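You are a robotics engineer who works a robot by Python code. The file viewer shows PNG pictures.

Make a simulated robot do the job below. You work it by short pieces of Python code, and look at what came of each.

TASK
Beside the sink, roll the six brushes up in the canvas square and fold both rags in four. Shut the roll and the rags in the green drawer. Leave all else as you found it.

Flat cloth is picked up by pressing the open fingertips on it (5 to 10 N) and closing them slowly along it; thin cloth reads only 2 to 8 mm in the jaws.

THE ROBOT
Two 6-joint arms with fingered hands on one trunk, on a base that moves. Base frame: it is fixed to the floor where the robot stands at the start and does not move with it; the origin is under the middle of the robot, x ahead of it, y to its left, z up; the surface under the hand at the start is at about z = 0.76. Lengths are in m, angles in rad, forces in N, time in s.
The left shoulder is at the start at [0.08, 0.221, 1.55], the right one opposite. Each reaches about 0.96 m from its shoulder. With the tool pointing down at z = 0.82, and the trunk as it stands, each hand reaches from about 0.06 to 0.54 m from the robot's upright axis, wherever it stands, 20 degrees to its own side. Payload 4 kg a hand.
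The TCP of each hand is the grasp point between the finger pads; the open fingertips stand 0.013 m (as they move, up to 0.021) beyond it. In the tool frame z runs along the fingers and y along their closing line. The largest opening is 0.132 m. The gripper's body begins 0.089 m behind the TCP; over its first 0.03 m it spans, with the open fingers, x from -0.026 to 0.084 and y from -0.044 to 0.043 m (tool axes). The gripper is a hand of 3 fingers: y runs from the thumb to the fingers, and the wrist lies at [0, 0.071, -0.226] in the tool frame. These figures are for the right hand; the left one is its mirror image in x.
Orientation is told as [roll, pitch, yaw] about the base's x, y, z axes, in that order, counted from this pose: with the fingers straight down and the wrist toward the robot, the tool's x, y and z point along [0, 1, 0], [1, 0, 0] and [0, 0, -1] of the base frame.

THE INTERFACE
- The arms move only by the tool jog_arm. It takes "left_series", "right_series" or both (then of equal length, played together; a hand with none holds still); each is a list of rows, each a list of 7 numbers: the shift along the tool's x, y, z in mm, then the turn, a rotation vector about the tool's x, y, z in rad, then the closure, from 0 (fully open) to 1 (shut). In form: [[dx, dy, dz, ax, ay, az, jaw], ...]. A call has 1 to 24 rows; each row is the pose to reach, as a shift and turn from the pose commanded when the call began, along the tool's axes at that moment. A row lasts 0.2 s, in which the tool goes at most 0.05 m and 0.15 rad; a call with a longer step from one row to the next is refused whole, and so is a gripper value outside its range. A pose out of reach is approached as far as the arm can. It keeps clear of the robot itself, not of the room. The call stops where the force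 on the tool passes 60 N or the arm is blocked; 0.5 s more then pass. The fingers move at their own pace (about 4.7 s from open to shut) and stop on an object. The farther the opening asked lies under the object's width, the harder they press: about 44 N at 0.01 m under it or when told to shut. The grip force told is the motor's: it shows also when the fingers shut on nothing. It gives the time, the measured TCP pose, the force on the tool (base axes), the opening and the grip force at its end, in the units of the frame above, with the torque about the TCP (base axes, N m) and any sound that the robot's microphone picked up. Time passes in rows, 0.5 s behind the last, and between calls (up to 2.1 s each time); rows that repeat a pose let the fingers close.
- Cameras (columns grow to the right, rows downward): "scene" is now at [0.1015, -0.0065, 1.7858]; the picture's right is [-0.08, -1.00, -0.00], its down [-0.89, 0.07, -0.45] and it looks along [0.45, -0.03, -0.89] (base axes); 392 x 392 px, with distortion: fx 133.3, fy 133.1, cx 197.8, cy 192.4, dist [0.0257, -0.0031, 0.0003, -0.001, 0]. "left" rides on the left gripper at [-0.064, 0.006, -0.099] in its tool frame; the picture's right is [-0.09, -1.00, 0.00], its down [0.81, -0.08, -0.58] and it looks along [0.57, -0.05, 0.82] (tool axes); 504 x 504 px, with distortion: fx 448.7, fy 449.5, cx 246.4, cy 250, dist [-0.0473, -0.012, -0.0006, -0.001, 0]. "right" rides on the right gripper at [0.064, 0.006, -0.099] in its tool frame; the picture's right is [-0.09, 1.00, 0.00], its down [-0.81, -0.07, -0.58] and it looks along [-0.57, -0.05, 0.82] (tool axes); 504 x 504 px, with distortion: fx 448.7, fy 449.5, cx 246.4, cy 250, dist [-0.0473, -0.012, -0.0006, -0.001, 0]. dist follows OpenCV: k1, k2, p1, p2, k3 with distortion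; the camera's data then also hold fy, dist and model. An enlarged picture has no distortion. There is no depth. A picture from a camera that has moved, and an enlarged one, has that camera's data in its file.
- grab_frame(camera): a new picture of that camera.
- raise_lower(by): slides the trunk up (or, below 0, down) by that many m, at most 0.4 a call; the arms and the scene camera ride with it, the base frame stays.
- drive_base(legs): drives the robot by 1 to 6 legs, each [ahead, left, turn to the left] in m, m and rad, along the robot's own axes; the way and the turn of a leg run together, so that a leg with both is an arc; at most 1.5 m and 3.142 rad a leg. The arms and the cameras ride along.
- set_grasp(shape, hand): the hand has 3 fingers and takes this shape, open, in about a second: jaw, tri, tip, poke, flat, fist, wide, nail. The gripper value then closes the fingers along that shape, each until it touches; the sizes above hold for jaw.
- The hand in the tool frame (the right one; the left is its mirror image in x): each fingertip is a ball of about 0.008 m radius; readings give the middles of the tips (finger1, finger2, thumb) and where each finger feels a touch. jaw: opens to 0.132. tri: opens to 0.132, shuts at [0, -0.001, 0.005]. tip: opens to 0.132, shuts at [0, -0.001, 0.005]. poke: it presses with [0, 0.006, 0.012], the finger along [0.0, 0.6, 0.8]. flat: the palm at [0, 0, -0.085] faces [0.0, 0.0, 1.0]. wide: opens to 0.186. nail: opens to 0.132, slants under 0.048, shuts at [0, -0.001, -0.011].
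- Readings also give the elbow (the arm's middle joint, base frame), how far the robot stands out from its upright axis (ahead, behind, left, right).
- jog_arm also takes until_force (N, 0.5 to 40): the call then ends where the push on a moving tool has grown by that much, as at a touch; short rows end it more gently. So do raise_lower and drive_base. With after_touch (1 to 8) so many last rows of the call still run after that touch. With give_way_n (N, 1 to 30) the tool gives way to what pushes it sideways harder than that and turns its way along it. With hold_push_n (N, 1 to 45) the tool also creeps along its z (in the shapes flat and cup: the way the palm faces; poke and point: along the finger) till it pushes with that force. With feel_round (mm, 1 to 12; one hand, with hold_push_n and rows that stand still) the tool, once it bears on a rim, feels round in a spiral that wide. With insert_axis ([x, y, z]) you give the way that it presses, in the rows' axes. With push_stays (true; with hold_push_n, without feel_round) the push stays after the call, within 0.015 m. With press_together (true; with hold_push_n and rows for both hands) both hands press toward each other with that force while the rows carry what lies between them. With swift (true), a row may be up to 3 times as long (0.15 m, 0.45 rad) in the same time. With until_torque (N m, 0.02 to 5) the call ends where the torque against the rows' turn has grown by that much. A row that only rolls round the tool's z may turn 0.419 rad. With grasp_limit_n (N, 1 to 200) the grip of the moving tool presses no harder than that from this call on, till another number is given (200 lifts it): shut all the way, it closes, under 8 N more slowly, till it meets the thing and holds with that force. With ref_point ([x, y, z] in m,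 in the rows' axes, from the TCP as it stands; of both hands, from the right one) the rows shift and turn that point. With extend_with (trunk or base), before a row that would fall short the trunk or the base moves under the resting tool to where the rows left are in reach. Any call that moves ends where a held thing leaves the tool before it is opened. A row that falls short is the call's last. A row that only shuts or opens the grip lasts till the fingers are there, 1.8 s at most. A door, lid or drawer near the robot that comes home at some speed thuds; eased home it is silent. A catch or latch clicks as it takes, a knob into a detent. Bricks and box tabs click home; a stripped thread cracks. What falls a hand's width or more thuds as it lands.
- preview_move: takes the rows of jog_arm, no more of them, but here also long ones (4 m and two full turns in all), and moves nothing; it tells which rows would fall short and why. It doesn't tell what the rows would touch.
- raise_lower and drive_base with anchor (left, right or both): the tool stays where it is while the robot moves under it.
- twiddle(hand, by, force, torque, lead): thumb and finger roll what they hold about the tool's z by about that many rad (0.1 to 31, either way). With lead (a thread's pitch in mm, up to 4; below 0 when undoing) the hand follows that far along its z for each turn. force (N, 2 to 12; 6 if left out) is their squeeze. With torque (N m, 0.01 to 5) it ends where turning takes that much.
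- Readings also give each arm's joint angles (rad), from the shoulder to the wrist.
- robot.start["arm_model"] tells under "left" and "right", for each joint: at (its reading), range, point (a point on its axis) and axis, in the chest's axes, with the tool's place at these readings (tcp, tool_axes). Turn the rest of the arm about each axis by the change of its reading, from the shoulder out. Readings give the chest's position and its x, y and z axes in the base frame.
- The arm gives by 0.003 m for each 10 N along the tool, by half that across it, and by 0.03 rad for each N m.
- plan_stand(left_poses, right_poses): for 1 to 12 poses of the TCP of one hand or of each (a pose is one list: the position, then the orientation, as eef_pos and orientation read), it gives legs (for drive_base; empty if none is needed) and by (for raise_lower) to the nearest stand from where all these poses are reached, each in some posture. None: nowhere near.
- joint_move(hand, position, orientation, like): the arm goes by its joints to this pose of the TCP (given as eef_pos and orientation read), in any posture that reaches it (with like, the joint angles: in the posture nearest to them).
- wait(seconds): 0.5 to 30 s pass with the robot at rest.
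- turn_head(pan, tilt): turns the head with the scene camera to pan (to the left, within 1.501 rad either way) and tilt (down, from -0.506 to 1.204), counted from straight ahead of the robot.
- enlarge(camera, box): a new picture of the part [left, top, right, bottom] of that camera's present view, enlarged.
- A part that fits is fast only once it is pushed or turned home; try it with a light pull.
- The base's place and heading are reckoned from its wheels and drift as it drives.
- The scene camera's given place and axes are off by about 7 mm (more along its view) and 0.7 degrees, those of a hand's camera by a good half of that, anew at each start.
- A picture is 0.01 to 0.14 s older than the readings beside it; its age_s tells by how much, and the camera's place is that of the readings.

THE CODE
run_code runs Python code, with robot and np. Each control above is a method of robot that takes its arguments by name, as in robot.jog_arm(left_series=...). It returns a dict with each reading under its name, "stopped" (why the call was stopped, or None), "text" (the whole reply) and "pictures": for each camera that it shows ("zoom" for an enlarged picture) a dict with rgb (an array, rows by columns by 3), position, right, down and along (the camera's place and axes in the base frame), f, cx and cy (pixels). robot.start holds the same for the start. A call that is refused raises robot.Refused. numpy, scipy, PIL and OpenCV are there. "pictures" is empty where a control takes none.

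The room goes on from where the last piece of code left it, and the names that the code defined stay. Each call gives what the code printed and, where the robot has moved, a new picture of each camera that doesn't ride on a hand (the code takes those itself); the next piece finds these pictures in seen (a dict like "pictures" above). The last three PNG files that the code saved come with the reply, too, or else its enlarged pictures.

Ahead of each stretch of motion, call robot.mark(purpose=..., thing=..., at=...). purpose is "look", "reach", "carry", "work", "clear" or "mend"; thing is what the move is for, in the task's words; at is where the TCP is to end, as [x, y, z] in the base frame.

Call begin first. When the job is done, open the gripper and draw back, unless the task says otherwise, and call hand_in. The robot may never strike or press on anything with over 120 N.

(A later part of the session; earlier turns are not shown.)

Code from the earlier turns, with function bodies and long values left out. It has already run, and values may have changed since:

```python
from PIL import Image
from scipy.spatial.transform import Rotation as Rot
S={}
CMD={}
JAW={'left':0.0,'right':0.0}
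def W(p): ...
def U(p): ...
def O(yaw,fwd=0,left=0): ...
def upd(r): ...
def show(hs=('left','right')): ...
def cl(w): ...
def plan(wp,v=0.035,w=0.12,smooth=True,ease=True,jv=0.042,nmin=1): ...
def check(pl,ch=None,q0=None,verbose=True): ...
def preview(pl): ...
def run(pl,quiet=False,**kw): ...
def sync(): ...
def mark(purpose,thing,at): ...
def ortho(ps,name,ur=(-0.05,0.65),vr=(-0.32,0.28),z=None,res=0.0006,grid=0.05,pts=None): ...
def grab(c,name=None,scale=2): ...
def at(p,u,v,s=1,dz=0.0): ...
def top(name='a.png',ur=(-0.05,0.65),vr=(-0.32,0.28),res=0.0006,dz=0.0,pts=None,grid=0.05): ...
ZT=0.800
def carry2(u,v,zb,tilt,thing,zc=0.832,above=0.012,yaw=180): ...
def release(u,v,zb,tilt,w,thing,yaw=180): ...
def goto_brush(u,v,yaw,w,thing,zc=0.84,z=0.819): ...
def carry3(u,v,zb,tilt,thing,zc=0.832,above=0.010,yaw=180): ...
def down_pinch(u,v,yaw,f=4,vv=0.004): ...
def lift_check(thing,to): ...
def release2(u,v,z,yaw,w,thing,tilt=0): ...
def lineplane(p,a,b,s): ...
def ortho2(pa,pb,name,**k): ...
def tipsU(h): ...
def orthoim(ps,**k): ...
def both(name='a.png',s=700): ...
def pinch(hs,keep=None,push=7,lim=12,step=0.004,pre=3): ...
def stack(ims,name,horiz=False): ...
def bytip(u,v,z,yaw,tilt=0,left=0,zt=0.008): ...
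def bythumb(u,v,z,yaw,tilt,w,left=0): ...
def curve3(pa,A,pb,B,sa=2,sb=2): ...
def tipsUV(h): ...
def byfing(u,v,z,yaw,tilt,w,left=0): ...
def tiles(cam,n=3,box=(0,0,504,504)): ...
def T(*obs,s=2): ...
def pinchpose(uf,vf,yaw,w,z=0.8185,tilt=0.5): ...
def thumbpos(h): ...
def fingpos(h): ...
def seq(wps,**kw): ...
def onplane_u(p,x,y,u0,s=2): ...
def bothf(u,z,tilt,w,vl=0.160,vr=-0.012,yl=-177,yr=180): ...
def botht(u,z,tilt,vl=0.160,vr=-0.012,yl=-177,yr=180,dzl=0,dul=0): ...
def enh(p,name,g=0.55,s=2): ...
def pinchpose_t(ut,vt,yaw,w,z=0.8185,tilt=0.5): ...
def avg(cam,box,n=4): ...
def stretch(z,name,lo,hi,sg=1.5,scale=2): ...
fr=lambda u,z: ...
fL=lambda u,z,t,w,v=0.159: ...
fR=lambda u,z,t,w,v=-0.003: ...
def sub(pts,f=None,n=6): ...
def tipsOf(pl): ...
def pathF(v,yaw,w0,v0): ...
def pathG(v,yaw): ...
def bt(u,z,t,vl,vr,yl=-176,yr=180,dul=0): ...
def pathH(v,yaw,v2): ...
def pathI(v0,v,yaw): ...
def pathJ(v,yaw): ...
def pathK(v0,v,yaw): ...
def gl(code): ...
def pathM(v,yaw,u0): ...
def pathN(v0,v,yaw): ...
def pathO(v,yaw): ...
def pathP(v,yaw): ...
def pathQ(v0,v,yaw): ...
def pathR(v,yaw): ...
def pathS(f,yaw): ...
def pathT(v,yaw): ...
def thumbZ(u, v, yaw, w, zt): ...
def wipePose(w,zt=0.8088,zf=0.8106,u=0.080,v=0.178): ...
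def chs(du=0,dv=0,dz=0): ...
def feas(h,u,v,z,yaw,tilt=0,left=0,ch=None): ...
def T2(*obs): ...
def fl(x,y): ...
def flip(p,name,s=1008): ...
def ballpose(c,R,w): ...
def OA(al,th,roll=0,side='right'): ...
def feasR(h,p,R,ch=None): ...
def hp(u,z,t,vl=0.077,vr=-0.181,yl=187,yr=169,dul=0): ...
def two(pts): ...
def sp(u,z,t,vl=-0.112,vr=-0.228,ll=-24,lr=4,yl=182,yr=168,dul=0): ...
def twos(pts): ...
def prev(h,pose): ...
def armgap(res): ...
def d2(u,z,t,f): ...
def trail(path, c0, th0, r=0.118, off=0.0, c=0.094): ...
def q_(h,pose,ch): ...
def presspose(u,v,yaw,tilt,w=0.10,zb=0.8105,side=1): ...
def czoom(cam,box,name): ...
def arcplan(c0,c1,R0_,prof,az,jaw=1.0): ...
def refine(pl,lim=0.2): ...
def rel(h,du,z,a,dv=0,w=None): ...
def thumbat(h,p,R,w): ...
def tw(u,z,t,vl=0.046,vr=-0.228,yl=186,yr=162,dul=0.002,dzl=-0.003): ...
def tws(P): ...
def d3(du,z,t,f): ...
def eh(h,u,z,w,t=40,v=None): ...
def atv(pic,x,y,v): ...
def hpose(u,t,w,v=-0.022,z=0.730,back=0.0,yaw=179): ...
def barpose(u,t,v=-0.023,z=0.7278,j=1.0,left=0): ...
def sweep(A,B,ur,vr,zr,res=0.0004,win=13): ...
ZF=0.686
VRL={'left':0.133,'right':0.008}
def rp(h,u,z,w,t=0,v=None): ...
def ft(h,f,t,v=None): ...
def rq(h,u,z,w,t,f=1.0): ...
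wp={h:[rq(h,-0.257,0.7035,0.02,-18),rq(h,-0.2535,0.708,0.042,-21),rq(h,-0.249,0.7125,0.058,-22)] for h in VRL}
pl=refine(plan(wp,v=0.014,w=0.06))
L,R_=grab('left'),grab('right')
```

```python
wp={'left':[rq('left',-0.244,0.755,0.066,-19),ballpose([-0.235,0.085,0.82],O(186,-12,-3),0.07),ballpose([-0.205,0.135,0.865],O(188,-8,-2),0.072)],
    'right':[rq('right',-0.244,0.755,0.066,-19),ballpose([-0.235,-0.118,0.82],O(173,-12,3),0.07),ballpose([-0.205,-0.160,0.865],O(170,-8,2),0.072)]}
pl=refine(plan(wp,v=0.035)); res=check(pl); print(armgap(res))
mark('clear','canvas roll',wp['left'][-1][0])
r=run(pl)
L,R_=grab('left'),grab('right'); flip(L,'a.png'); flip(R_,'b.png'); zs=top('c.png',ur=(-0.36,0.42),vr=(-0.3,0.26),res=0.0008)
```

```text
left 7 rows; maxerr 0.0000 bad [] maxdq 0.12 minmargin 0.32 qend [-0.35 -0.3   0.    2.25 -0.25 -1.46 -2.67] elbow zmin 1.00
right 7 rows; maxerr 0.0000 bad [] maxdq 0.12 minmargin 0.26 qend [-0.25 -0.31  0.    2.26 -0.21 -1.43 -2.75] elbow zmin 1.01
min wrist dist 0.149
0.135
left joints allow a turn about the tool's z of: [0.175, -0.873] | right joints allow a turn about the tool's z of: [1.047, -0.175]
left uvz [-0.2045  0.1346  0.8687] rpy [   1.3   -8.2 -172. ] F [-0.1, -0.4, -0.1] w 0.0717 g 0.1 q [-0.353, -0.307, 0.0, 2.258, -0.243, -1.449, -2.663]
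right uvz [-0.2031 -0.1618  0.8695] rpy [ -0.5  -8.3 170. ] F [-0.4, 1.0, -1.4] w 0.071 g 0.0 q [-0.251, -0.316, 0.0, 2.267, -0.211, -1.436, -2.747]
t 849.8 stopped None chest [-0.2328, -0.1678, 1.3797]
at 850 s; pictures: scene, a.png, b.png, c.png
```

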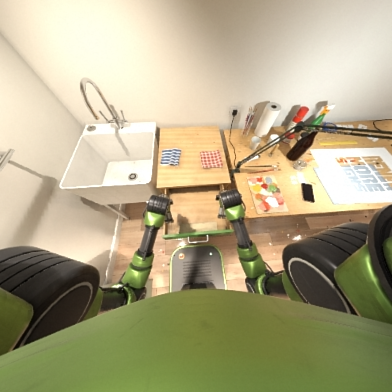

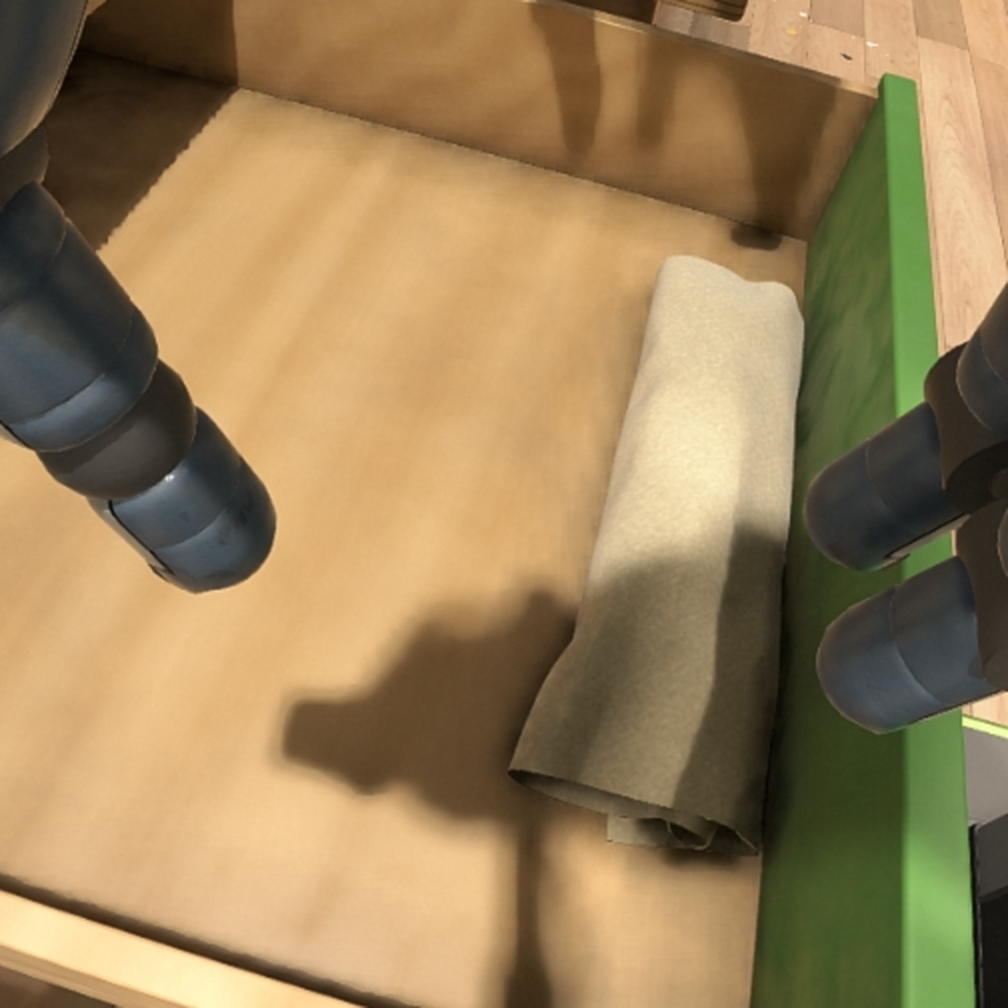

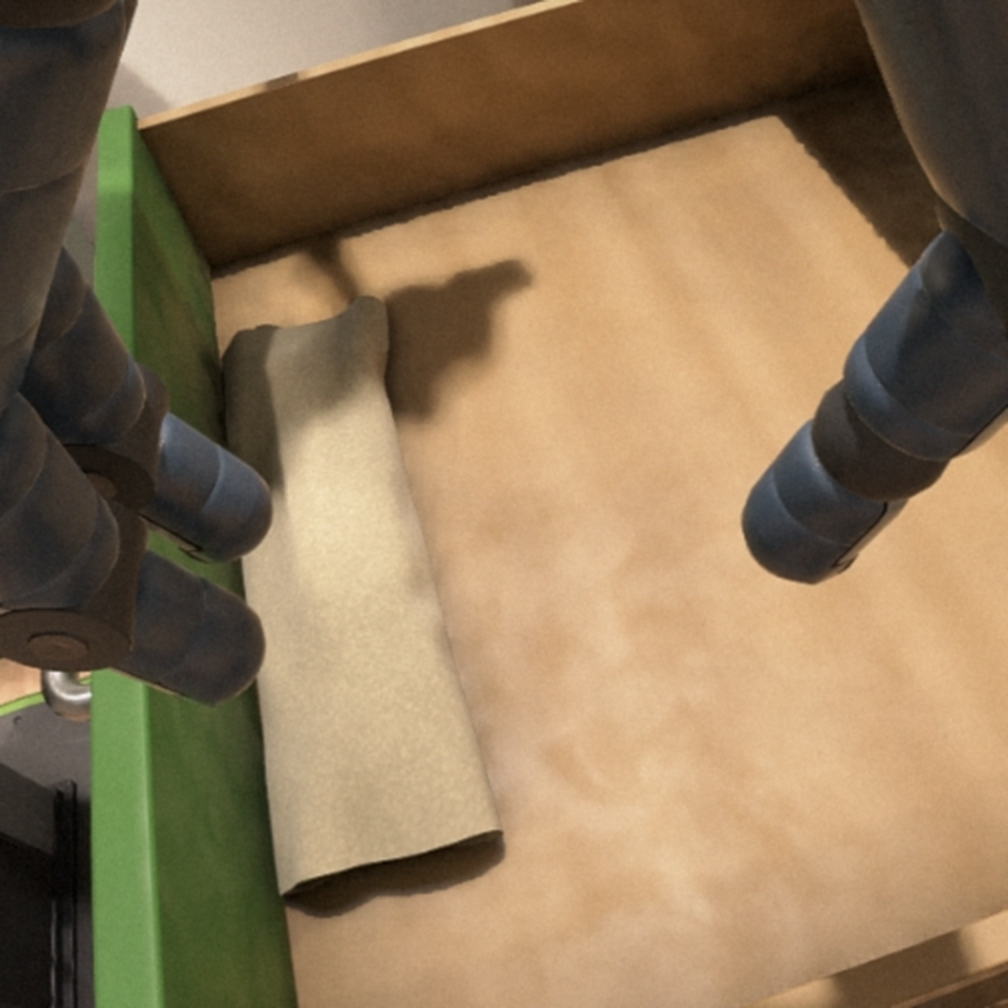

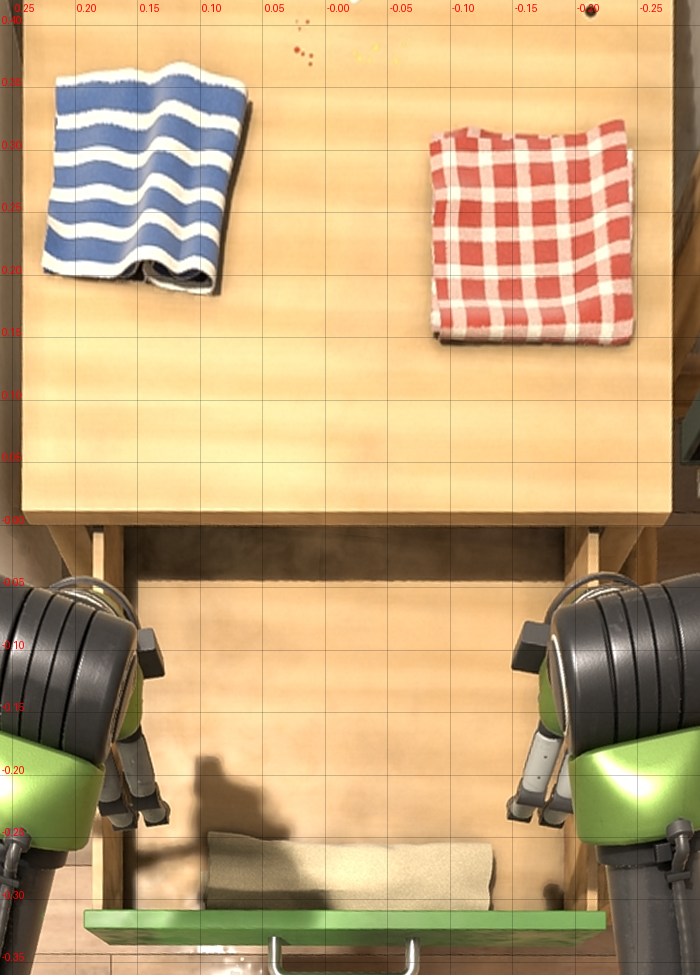

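```python
czoom('left',[490,660,790,960],'a.png'); czoom('right',[250,720,530,1000],'b.png')
print(T2((L,*fl(806,238),2),(R_,*fl(295,1005),2)))
print('floor corners',atv(L,*fl(806,238),-0.219),atv(R_,*fl(213,277),0.183))
print('roll L',at(L,*fl(510,770),2,ZF+0.02-ZT).round(3),at(L,*fl(760,852),2,ZF-ZT).round(3),at(L,*fl(608,840),2,ZF-ZT).round(3),'R',at(R_,*fl(500,832),2,ZF+0.015-ZT).round(3),at(R_,*fl(282,893),2,ZF+0.015-ZT).round(3))
```

```text
(array([-0.2925, -0.1822,  0.7124]), [[-1.5, -0.0], [-2.6, 0.6]])
floor corners [-0.2995 -0.219   0.6876] [-0.3025  0.183   0.6803]
roll L [-0.217  0.106  0.706] [-0.301  0.102  0.686] [-0.253  0.111  0.686] R [-0.228 -0.151  0.701] [-0.297 -0.148  0.701]
at 850 s; pictures: a.png, b.png
```

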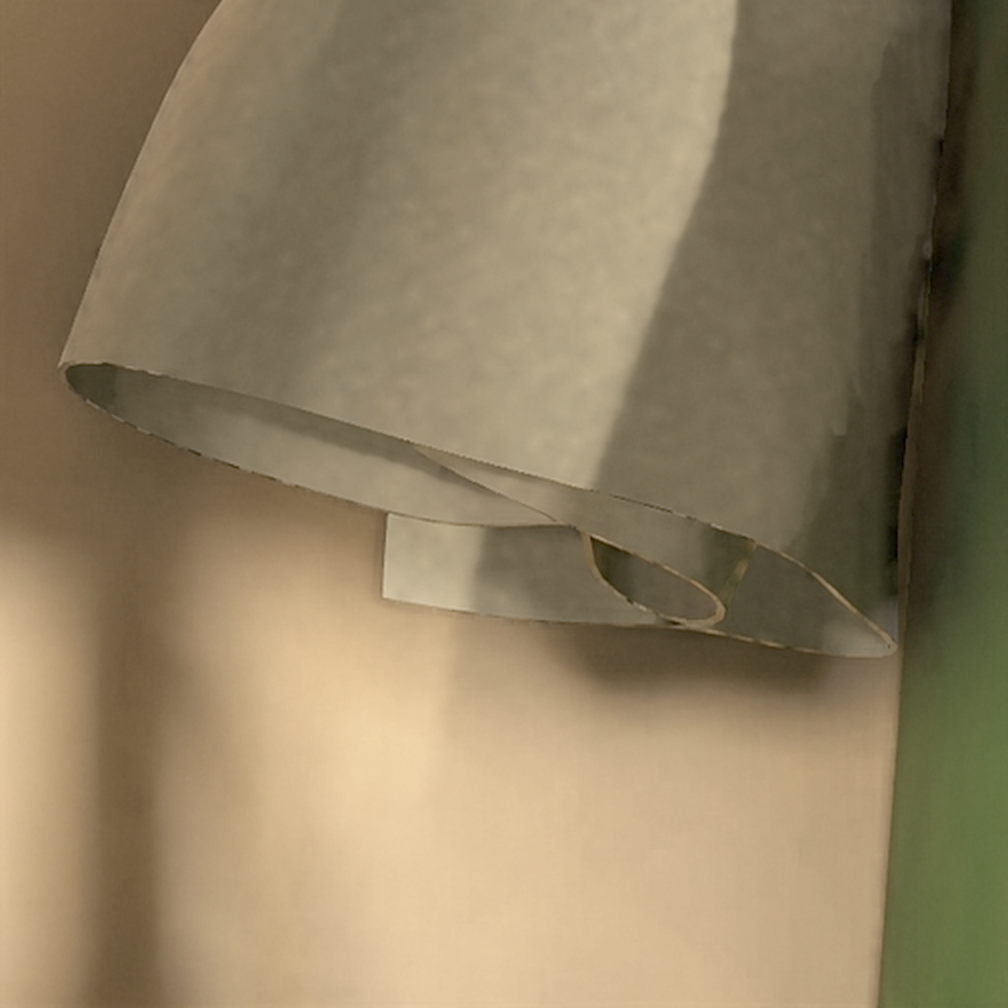

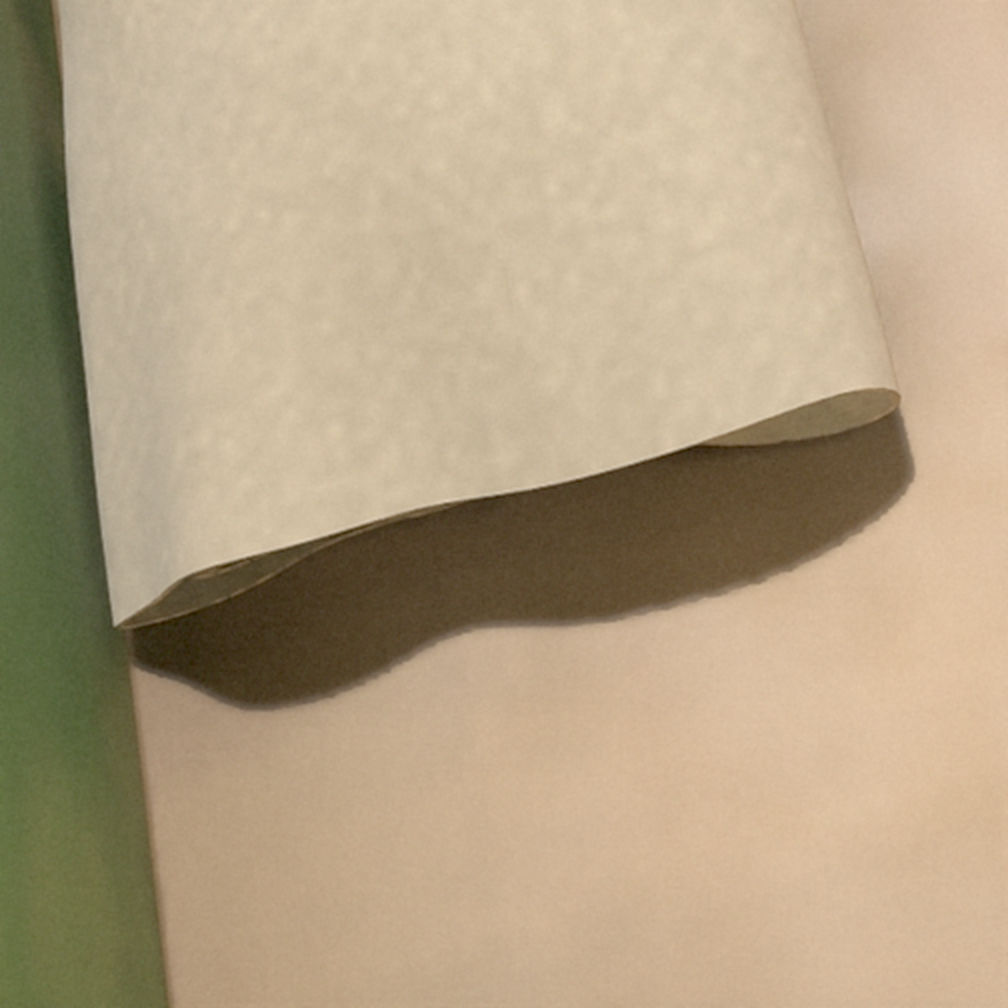

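```python
zs=top('a.png',ur=(0.1,0.4),vr=(-0.28,0.26),res=0.0005,dz=0.006,grid=0.02)
DZ=0.10; ch=chs(0,0,-DZ)
def bl(u,v,w,zb,yaw=266,t=20): return presspose(u,v,yaw,t,w,zb,side=-1)
def rd(u,v,w,zb,yaw=168): return presspose(u,v,yaw,0,w,zb)
for u,v in ((0.245,0.148),(0.045,0.08)):
    p,R,_=bl(u,v,0.065,0.815); print('blue',feasR('left',U(p),R,ch),'cam',U(p+R@np.array([-0.064,0.006,-0.099])).round(3),'wr',U(p+R@np.array([0,0.071,-0.226])).round(3))
for u,v in ((0.228,-0.163),(0.07,-0.122)):
    p,R,_=rd(u,v,0.068,0.815); print('red',feasR('right',U(p),R,ch),'wr',U(p+R@np.array([0,0.071,-0.226])).round(3))
for nm,(vl,vr,ll,lr) in {'red':(-0.064,-0.180,-13,3),'blue':(0.143,0.027,-3,13)}.items():
    print(nm,[(u,t,feas('left',u,vl,z,183,t,ll,ch),feas('right',u,vr,z,172 if nm=='red' else 178,t,lr,ch)) for u,z,t in ((0,0.78,38),(0,0.82,38),(-0.15,0.71,20),(-0.19,0.71,5))])
wp={'left':[ballpose([-0.05,0.145,0.93],O(215,3,0),0.07),bl(0.16,0.148,0.066,0.95,255,17),bl(0.245,0.148,0.065,0.845+DZ)],
    'right':[ballpose([-0.05,-0.162,0.93],O(169,-3,1),0.07),rd(0.15,-0.163,0.068,0.95),rd(0.228,-0.163,0.068,0.845+DZ)]}
pl=refine(plan(wp,v=0.04)); res=check(pl); print(armgap(res)); print(preview(pl)['text'][:200] if len(pl['left'])<=24 else len(pl['left']))
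```

```text
blue (0.52, 0.55) cam [0.156 0.152 0.894] wr [0.171 0.095 1.038]
blue (0.17, 1.61) cam [-0.044  0.084  0.894] wr [-0.029  0.027  1.038]
red (0.25, 0.77) wr [ 0.159 -0.142  1.045]
red (0.28, 1.6) wr [ 1.000e-03 -1.010e-01  1.045e+00]
red [(0, 38, (0.87, 0.9), (0.49, 0.91)), (0, 38, (0.77, 0.91), (0.38, 0.91)), (-0.15, 20, (0.73, 0.9), (0.42, 0.93)), (-0.19, 5, (0.66, 0.9), (0.25, 0.93))]
blue [(0, 38, (0.6, 0.91), (0.8, 0.9)), (0, 38, (0.46, 0.91), (0.69, 0.9)), (-0.15, 20, (0.5, 0.93), (0.66, 0.91)), (-0.19, 5, (0.36, 0.92), (0.58, 0.91))]
left 15 rows; maxerr 0.0001 bad [] maxdq 0.20 minmargin 0.33 qend [-0.19  0.93  0.    0.69 -0.68 -1.44 -1.28] elbow zmin 1.00
right 15 rows; maxerr 0.0000 bad [] maxdq 0.18 minmargin 0.16 qend [-0.12  0.85  0.    0.86 -0.24 -1.06 -2.77] elbow zmin 1.00
min wrist dist 0.238
0.238
every row is in reach
left fingertips at the last pose, as now bent (base frame): [[0.547, 0.032, 0.945], [0.57, 0.032, 0.953], [0.552, 0.12, 0.945]]
right fingertips at the last pose, as now bent (base frame): [[0.529, -0.238, 0.944], [0.53, -0.214, 0.944], [0.616, -0.234, 0.945]]
every row is in reach
left fingertips at the last pose, as now bent (base frame): [[0.547, 0.032, 0.945], [0.57, 0.032, 0.953], [0.552, 0.12, 0.945]]
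right fingertips at the last pose, as now bent (ba
at 850 s; pictures: scene, a.png
```

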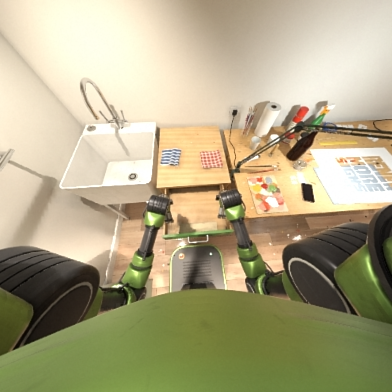

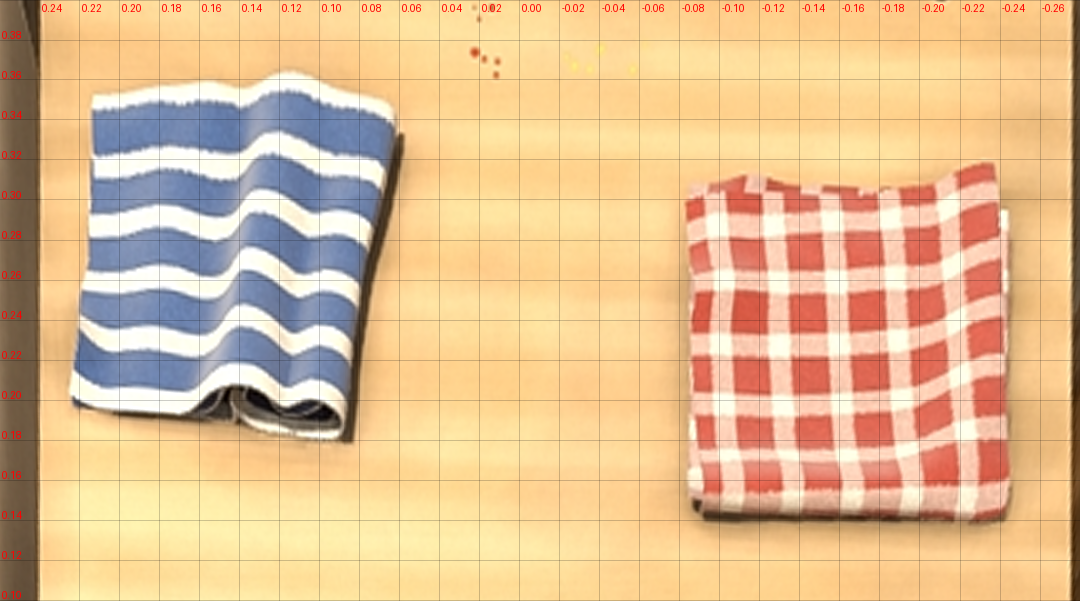

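```python
wp={'left':[ballpose([-0.05,0.145,0.93],O(215,3,0),0.068),bl(0.16,0.148,0.062,0.95,253,17),bl(0.243,0.1475,0.058,0.848+DZ,263)],
    'right':[ballpose([-0.05,-0.162,0.93],O(169,-3,1),0.07),rd(0.15,-0.163,0.068,0.95,170),rd(0.228,-0.163,0.068,0.848+DZ,171)]}
pl=refine(plan(wp,v=0.04)); res=check(pl); print(armgap(res))
mark('reach','both rags',rd(0.228,-0.163,0.068,0.815)[0])
r=run(pl,quiet=True)
if not r['stopped']:
    r=upd(robot.raise_lower(by=-DZ)); print(r['stopped']); sync()
show()
for h in ('left','right'): print(np.round(tipsU(h),4))
L,R_=grab('left'),grab('right'); Image.fromarray(L['rgb']).resize((1008,1008),Image.LANCZOS).save('a.png'); flip(R_,'b.png'); ortho([L,R_],'c.png',ur=(0.1,0.4),vr=(-0.28,0.26),z=0.812,res=0.0005,grid=0.02,pts=[t[:2] for h in ('left','right') for t in tipsU(h)])
```

```text
left 15 rows; maxerr 0.0001 bad [] maxdq 0.19 minmargin 0.32 qend [-0.18  0.91  0.    0.74 -0.67 -1.43 -1.34] elbow zmin 1.00
right 15 rows; maxerr 0.0000 bad [] maxdq 0.17 minmargin 0.15 qend [-0.12  0.85  0.    0.88 -0.19 -1.06 -2.84] elbow zmin 1.00
min wrist dist 0.245
0.245
left joints allow a turn about the tool's z of: [1.396, -0.524] | right joints allow a turn about the tool's z of: [0.873, 0.0]
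None
left uvz [0.2478 0.1474 0.855 ] rpy [ 19.1  -3.9 -96.7] F [0.9, 0.5, 0.6] w 0.0589 g 0.0 q [-0.18, 0.88, 0.0, 0.82, -0.66, -1.461, -1.37]
right uvz [ 0.2294 -0.1573  0.8524] rpy [ 0.000e+00 -1.000e-01  1.711e+02] F [0.2, 0.6, -0.5] w 0.0694 g 0.1 q [-0.12, 0.829, 0.0, 0.93, -0.194, -1.086, -2.845]
t 855.3 stopped None chest [-0.2292, -0.1675, 1.2793]
[[0.2335 0.1109 0.8486]
 [0.2565 0.1085 0.8563]
 [0.2535 0.1854 0.8482]]
[[ 0.1854 -0.163   0.8471]
 [ 0.1897 -0.1381  0.8474]
 [ 0.2729 -0.164   0.8474]]
at 855 s; pictures: scene, a.png, b.png, c.png
```

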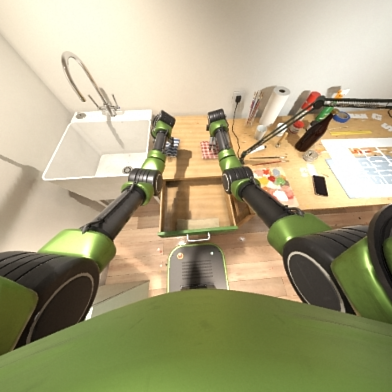

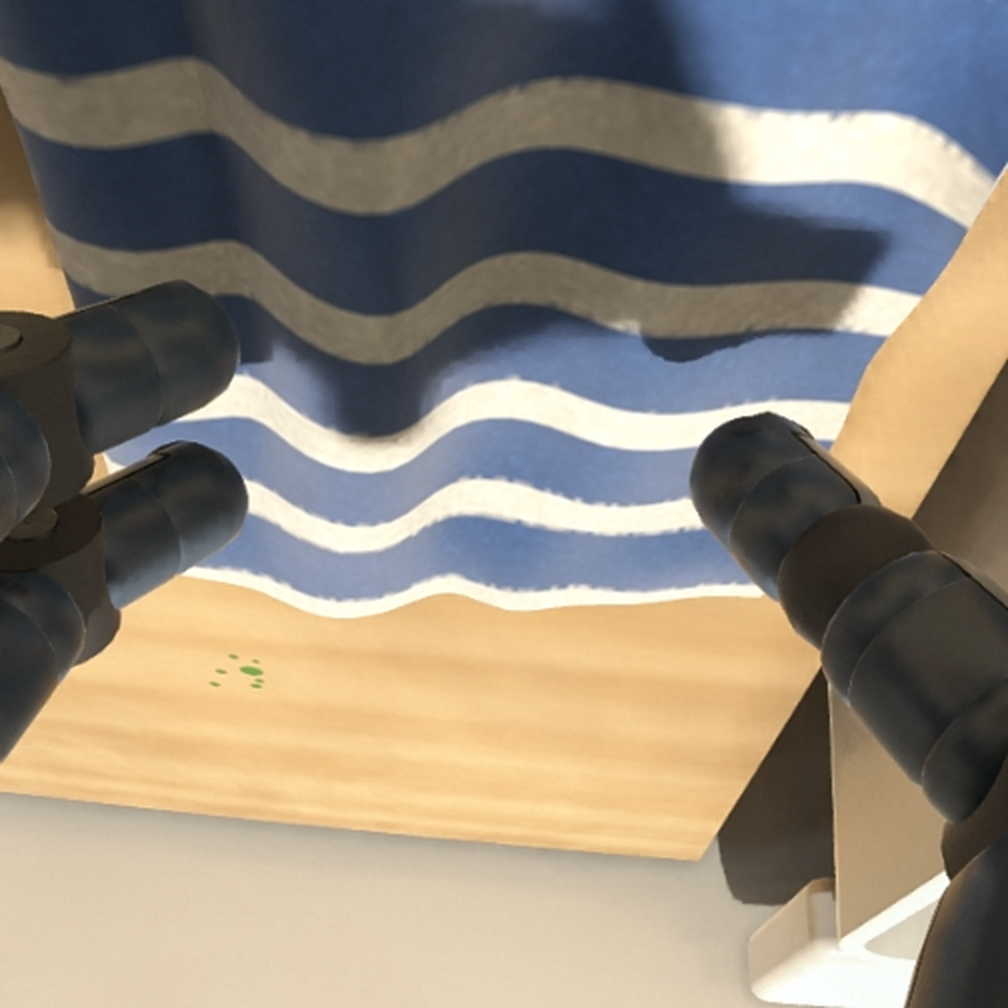

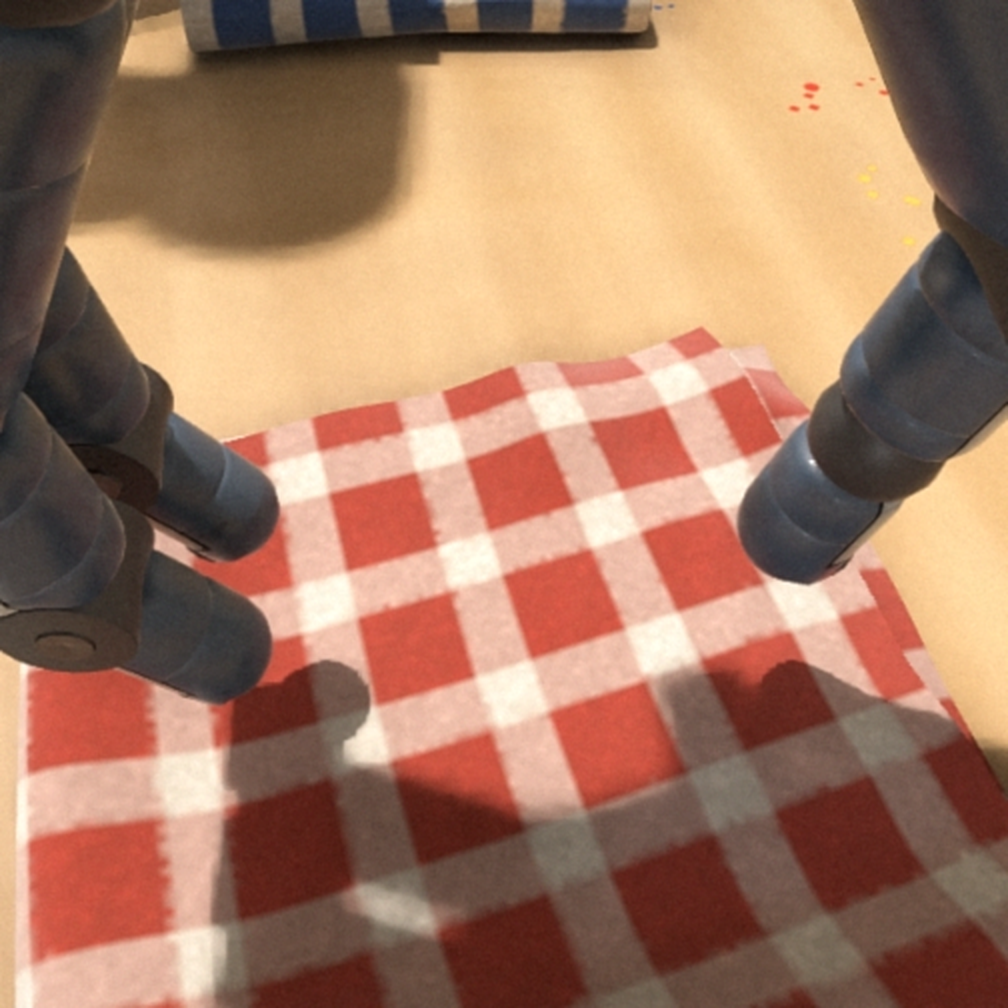

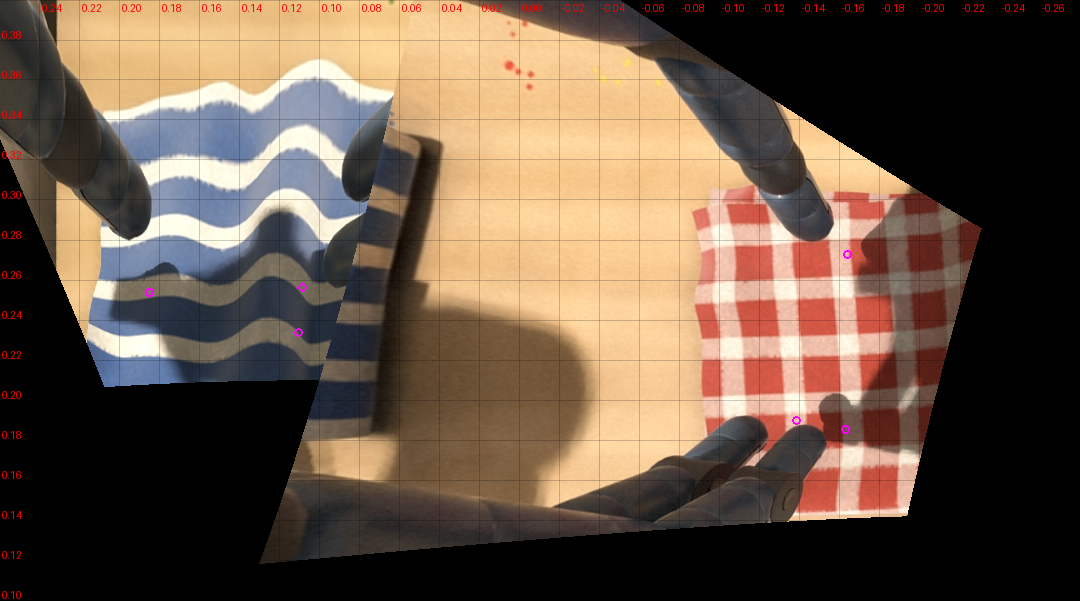

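```python
wp={'left':[bl(0.242,0.1435,0.058,0.822,263),bl(0.242,0.1435,0.059,0.8135,263),bl(0.242,0.1425,0.074,0.8128,263)],
    'right':[rd(0.2245,-0.167,0.068,0.83,171),rd(0.224,-0.168,0.068,0.82,171),rd(0.224,-0.168,0.068,0.8135,171)]}
pl=refine(plan(wp,v=0.012,jv=0.035)); res=check(pl)
mark('work','both rags',wp['left'][-1][0])
r=run(pl,grasp_limit_n=3)
for h in ('left','right'): print(np.round(tipsU(h),4))
L,R_=grab('left'),grab('right'); flip(L,'a.png'); flip(R_,'b.png'); zs=top('c.png',ur=(0.1,0.4),vr=(-0.28,0.26),res=0.0005,dz=0.006,grid=0.02)
```

```text
left 8 rows; maxerr 0.0000 bad [] maxdq 0.05 minmargin 0.57 qend [-0.19  0.91  0.    0.65 -0.69 -1.36 -1.27] elbow zmin 1.07
right 8 rows; maxerr 0.0002 bad [] maxdq 0.03 minmargin 0.16 qend [-0.11  0.81  0.    0.85 -0.2  -0.99 -2.83] elbow zmin 1.05
min wrist dist 0.243
left joints allow a turn about the tool's z of: [1.396, -0.349] | right joints allow a turn about the tool's z of: [0.873, 0.0]
left uvz [0.2462 0.1418 0.8205] rpy [ 19.6  -3.  -96.2] F [0.8, 2.7, 3.8] w 0.0742 g 0.0 q [-0.195, 0.883, 0.0, 0.707, -0.691, -1.384, -1.279]
right uvz [ 0.224  -0.1618  0.8175] rpy [ 1.000e-01 -2.000e-01  1.711e+02] F [-0.1, 0.9, 0.2] w 0.0678 g 0.0 q [-0.113, 0.803, 0.0, 0.878, -0.197, -1.009, -2.834]
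t 857.5 stopped None chest [-0.2298, -0.1676, 1.2793]
[[0.2318 0.0974 0.8145]
 [0.255  0.0957 0.8222]
 [0.2533 0.1878 0.8139]]
[[ 0.18   -0.1675  0.8123]
 [ 0.1843 -0.1425  0.8125]
 [ 0.2657 -0.168   0.8131]]
at 858 s; pictures: scene, a.png, b.png, c.png
```

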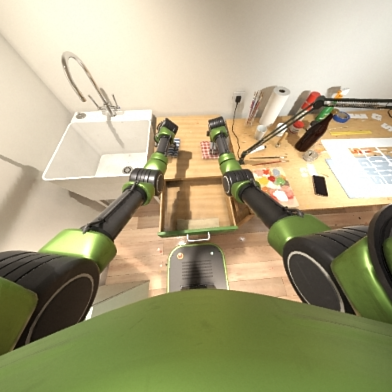

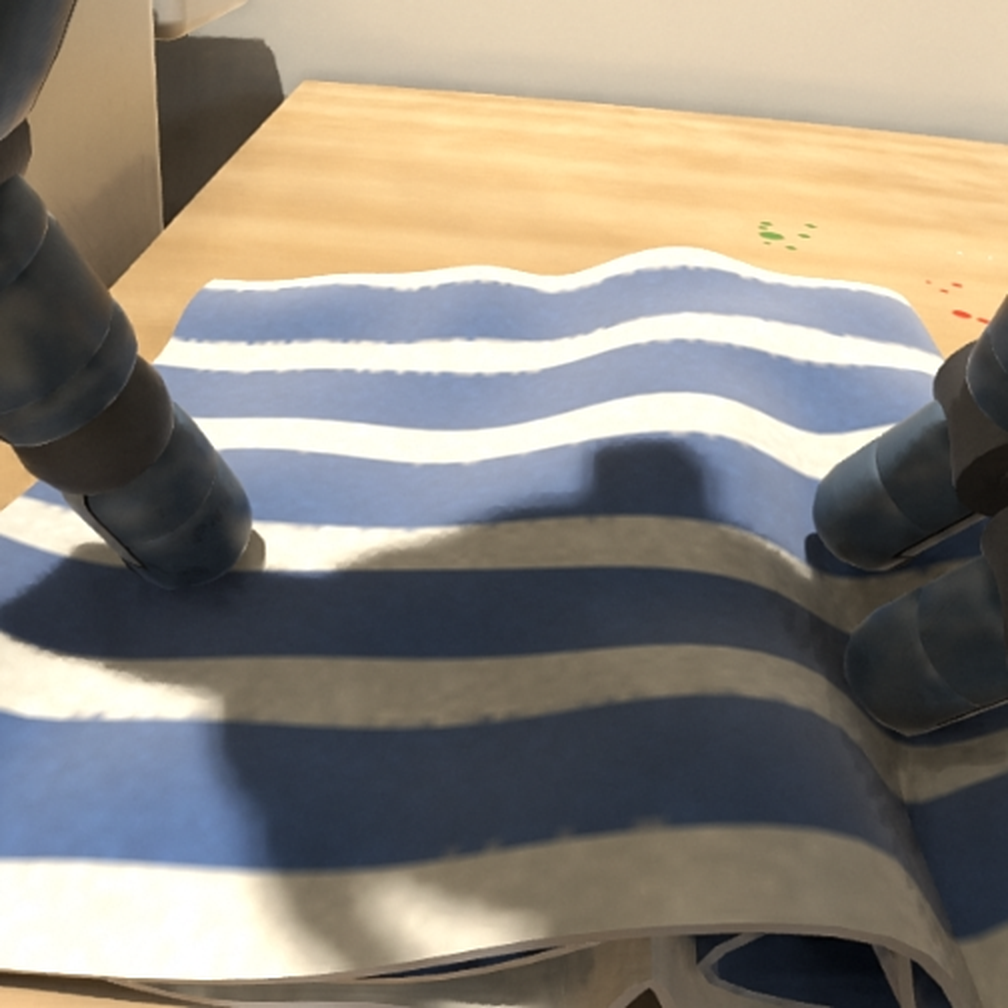

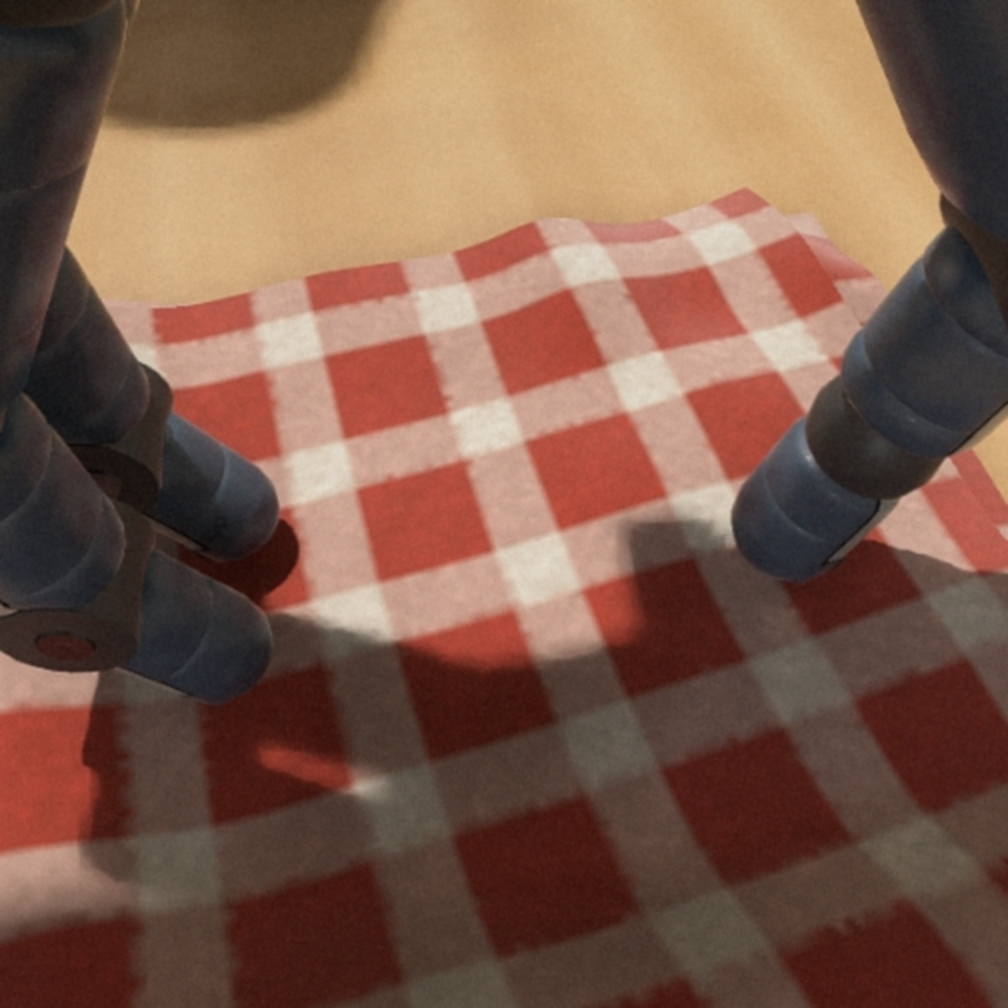

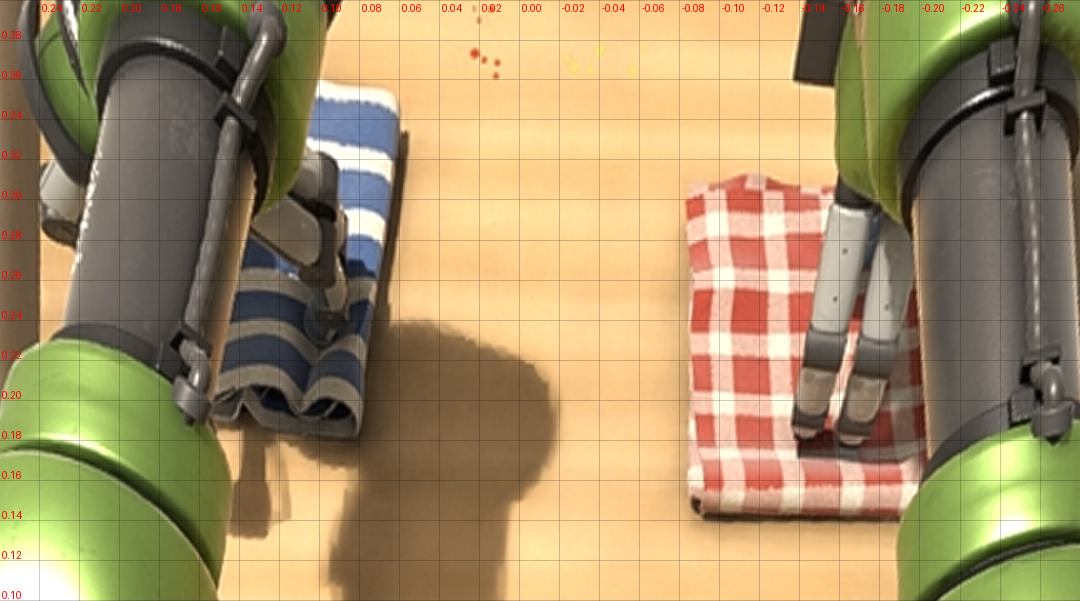

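```python
sync()
pL,RL=CMD['left']; pR,RR=CMD['right']; D=lambda du,dv:W([du,dv,0])-W([0,0,0])
rz=lambda a:Rot.from_euler('z',a,degrees=True).as_matrix()
jl=cl(0.080); jr=JAW['right']
wp={'left':[(pL+D(-0.03,-0.009),rz(0.7)@RL,jl),(pL+D(-0.15,-0.052),rz(4)@RL,jl),(pL+D(-0.210,-0.060),rz(4.5)@RL,jl)],
    'right':[(pR+D(-0.022,0.005),RR,jr),(pR+D(-0.112,0.031),rz(0.5)@RR,jr),(pR+D(-0.156,0.036),rz(0.5)@RR,jr)]}
pl=plan(wp,v=0.018)
pl={'left':[(pL,RL,JAW['left'])]*2+pl['left'],'right':[(pR,RR,jr)]*2+pl['right']}
res=check(pl); print(armgap(res))
mark('carry','both rags',wp['left'][-1][0])
r=run(pl,hold_push_n=4,grasp_limit_n=1)
for h in ('left','right'): print(np.round(tipsU(h),4))
L,R_=grab('left'),grab('right'); flip(L,'a.png'); flip(R_,'b.png'); zs=top('c.png',ur=(-0.1,0.22),vr=(-0.28,0.26),res=0.0005,dz=0.006,grid=0.02)
```

```text
left 16 rows; maxerr 0.0001 bad [] maxdq 0.13 minmargin 0.14 qend [-0.42  0.32  0.    1.66 -0.76 -1.87 -1.32] elbow zmin 0.94
right 16 rows; maxerr 0.0002 bad [] maxdq 0.08 minmargin 0.17 qend [-0.22  0.36  0.    1.63 -0.23 -1.33 -2.81] elbow zmin 0.94
min wrist dist 0.146
0.146
left joints allow a turn about the tool's z of: [1.745, -0.175] | right joints allow a turn about the tool's z of: [1.396, -0.175]
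left uvz [0.0443 0.0808 0.818 ] rpy [ 20.3  -2.7 -91.8] F [7.6, 3.2, 26.6] w 0.0762 g 0.9 q [-0.415, 0.33, 0.0, 1.634, -0.763, -1.848, -1.304]
right uvz [ 0.0692 -0.1265  0.8168] rpy [ -0.2   0.  171.5] F [2.4, 0.6, 5.8] w 0.0691 g 0.0 q [-0.215, 0.353, 0.0, 1.63, -0.232, -1.321, -2.805]
t 861.5 stopped None chest [-0.2328, -0.1684, 1.2794]
[[0.0326 0.0353 0.8128]
 [0.0566 0.0355 0.8196]
 [0.0471 0.1296 0.8114]]
[[ 0.0252 -0.1324  0.8114]
 [ 0.0277 -0.1072  0.8125]
 [ 0.1109 -0.1324  0.8126]]
at 862 s; pictures: scene, a.png, b.png, c.png
```

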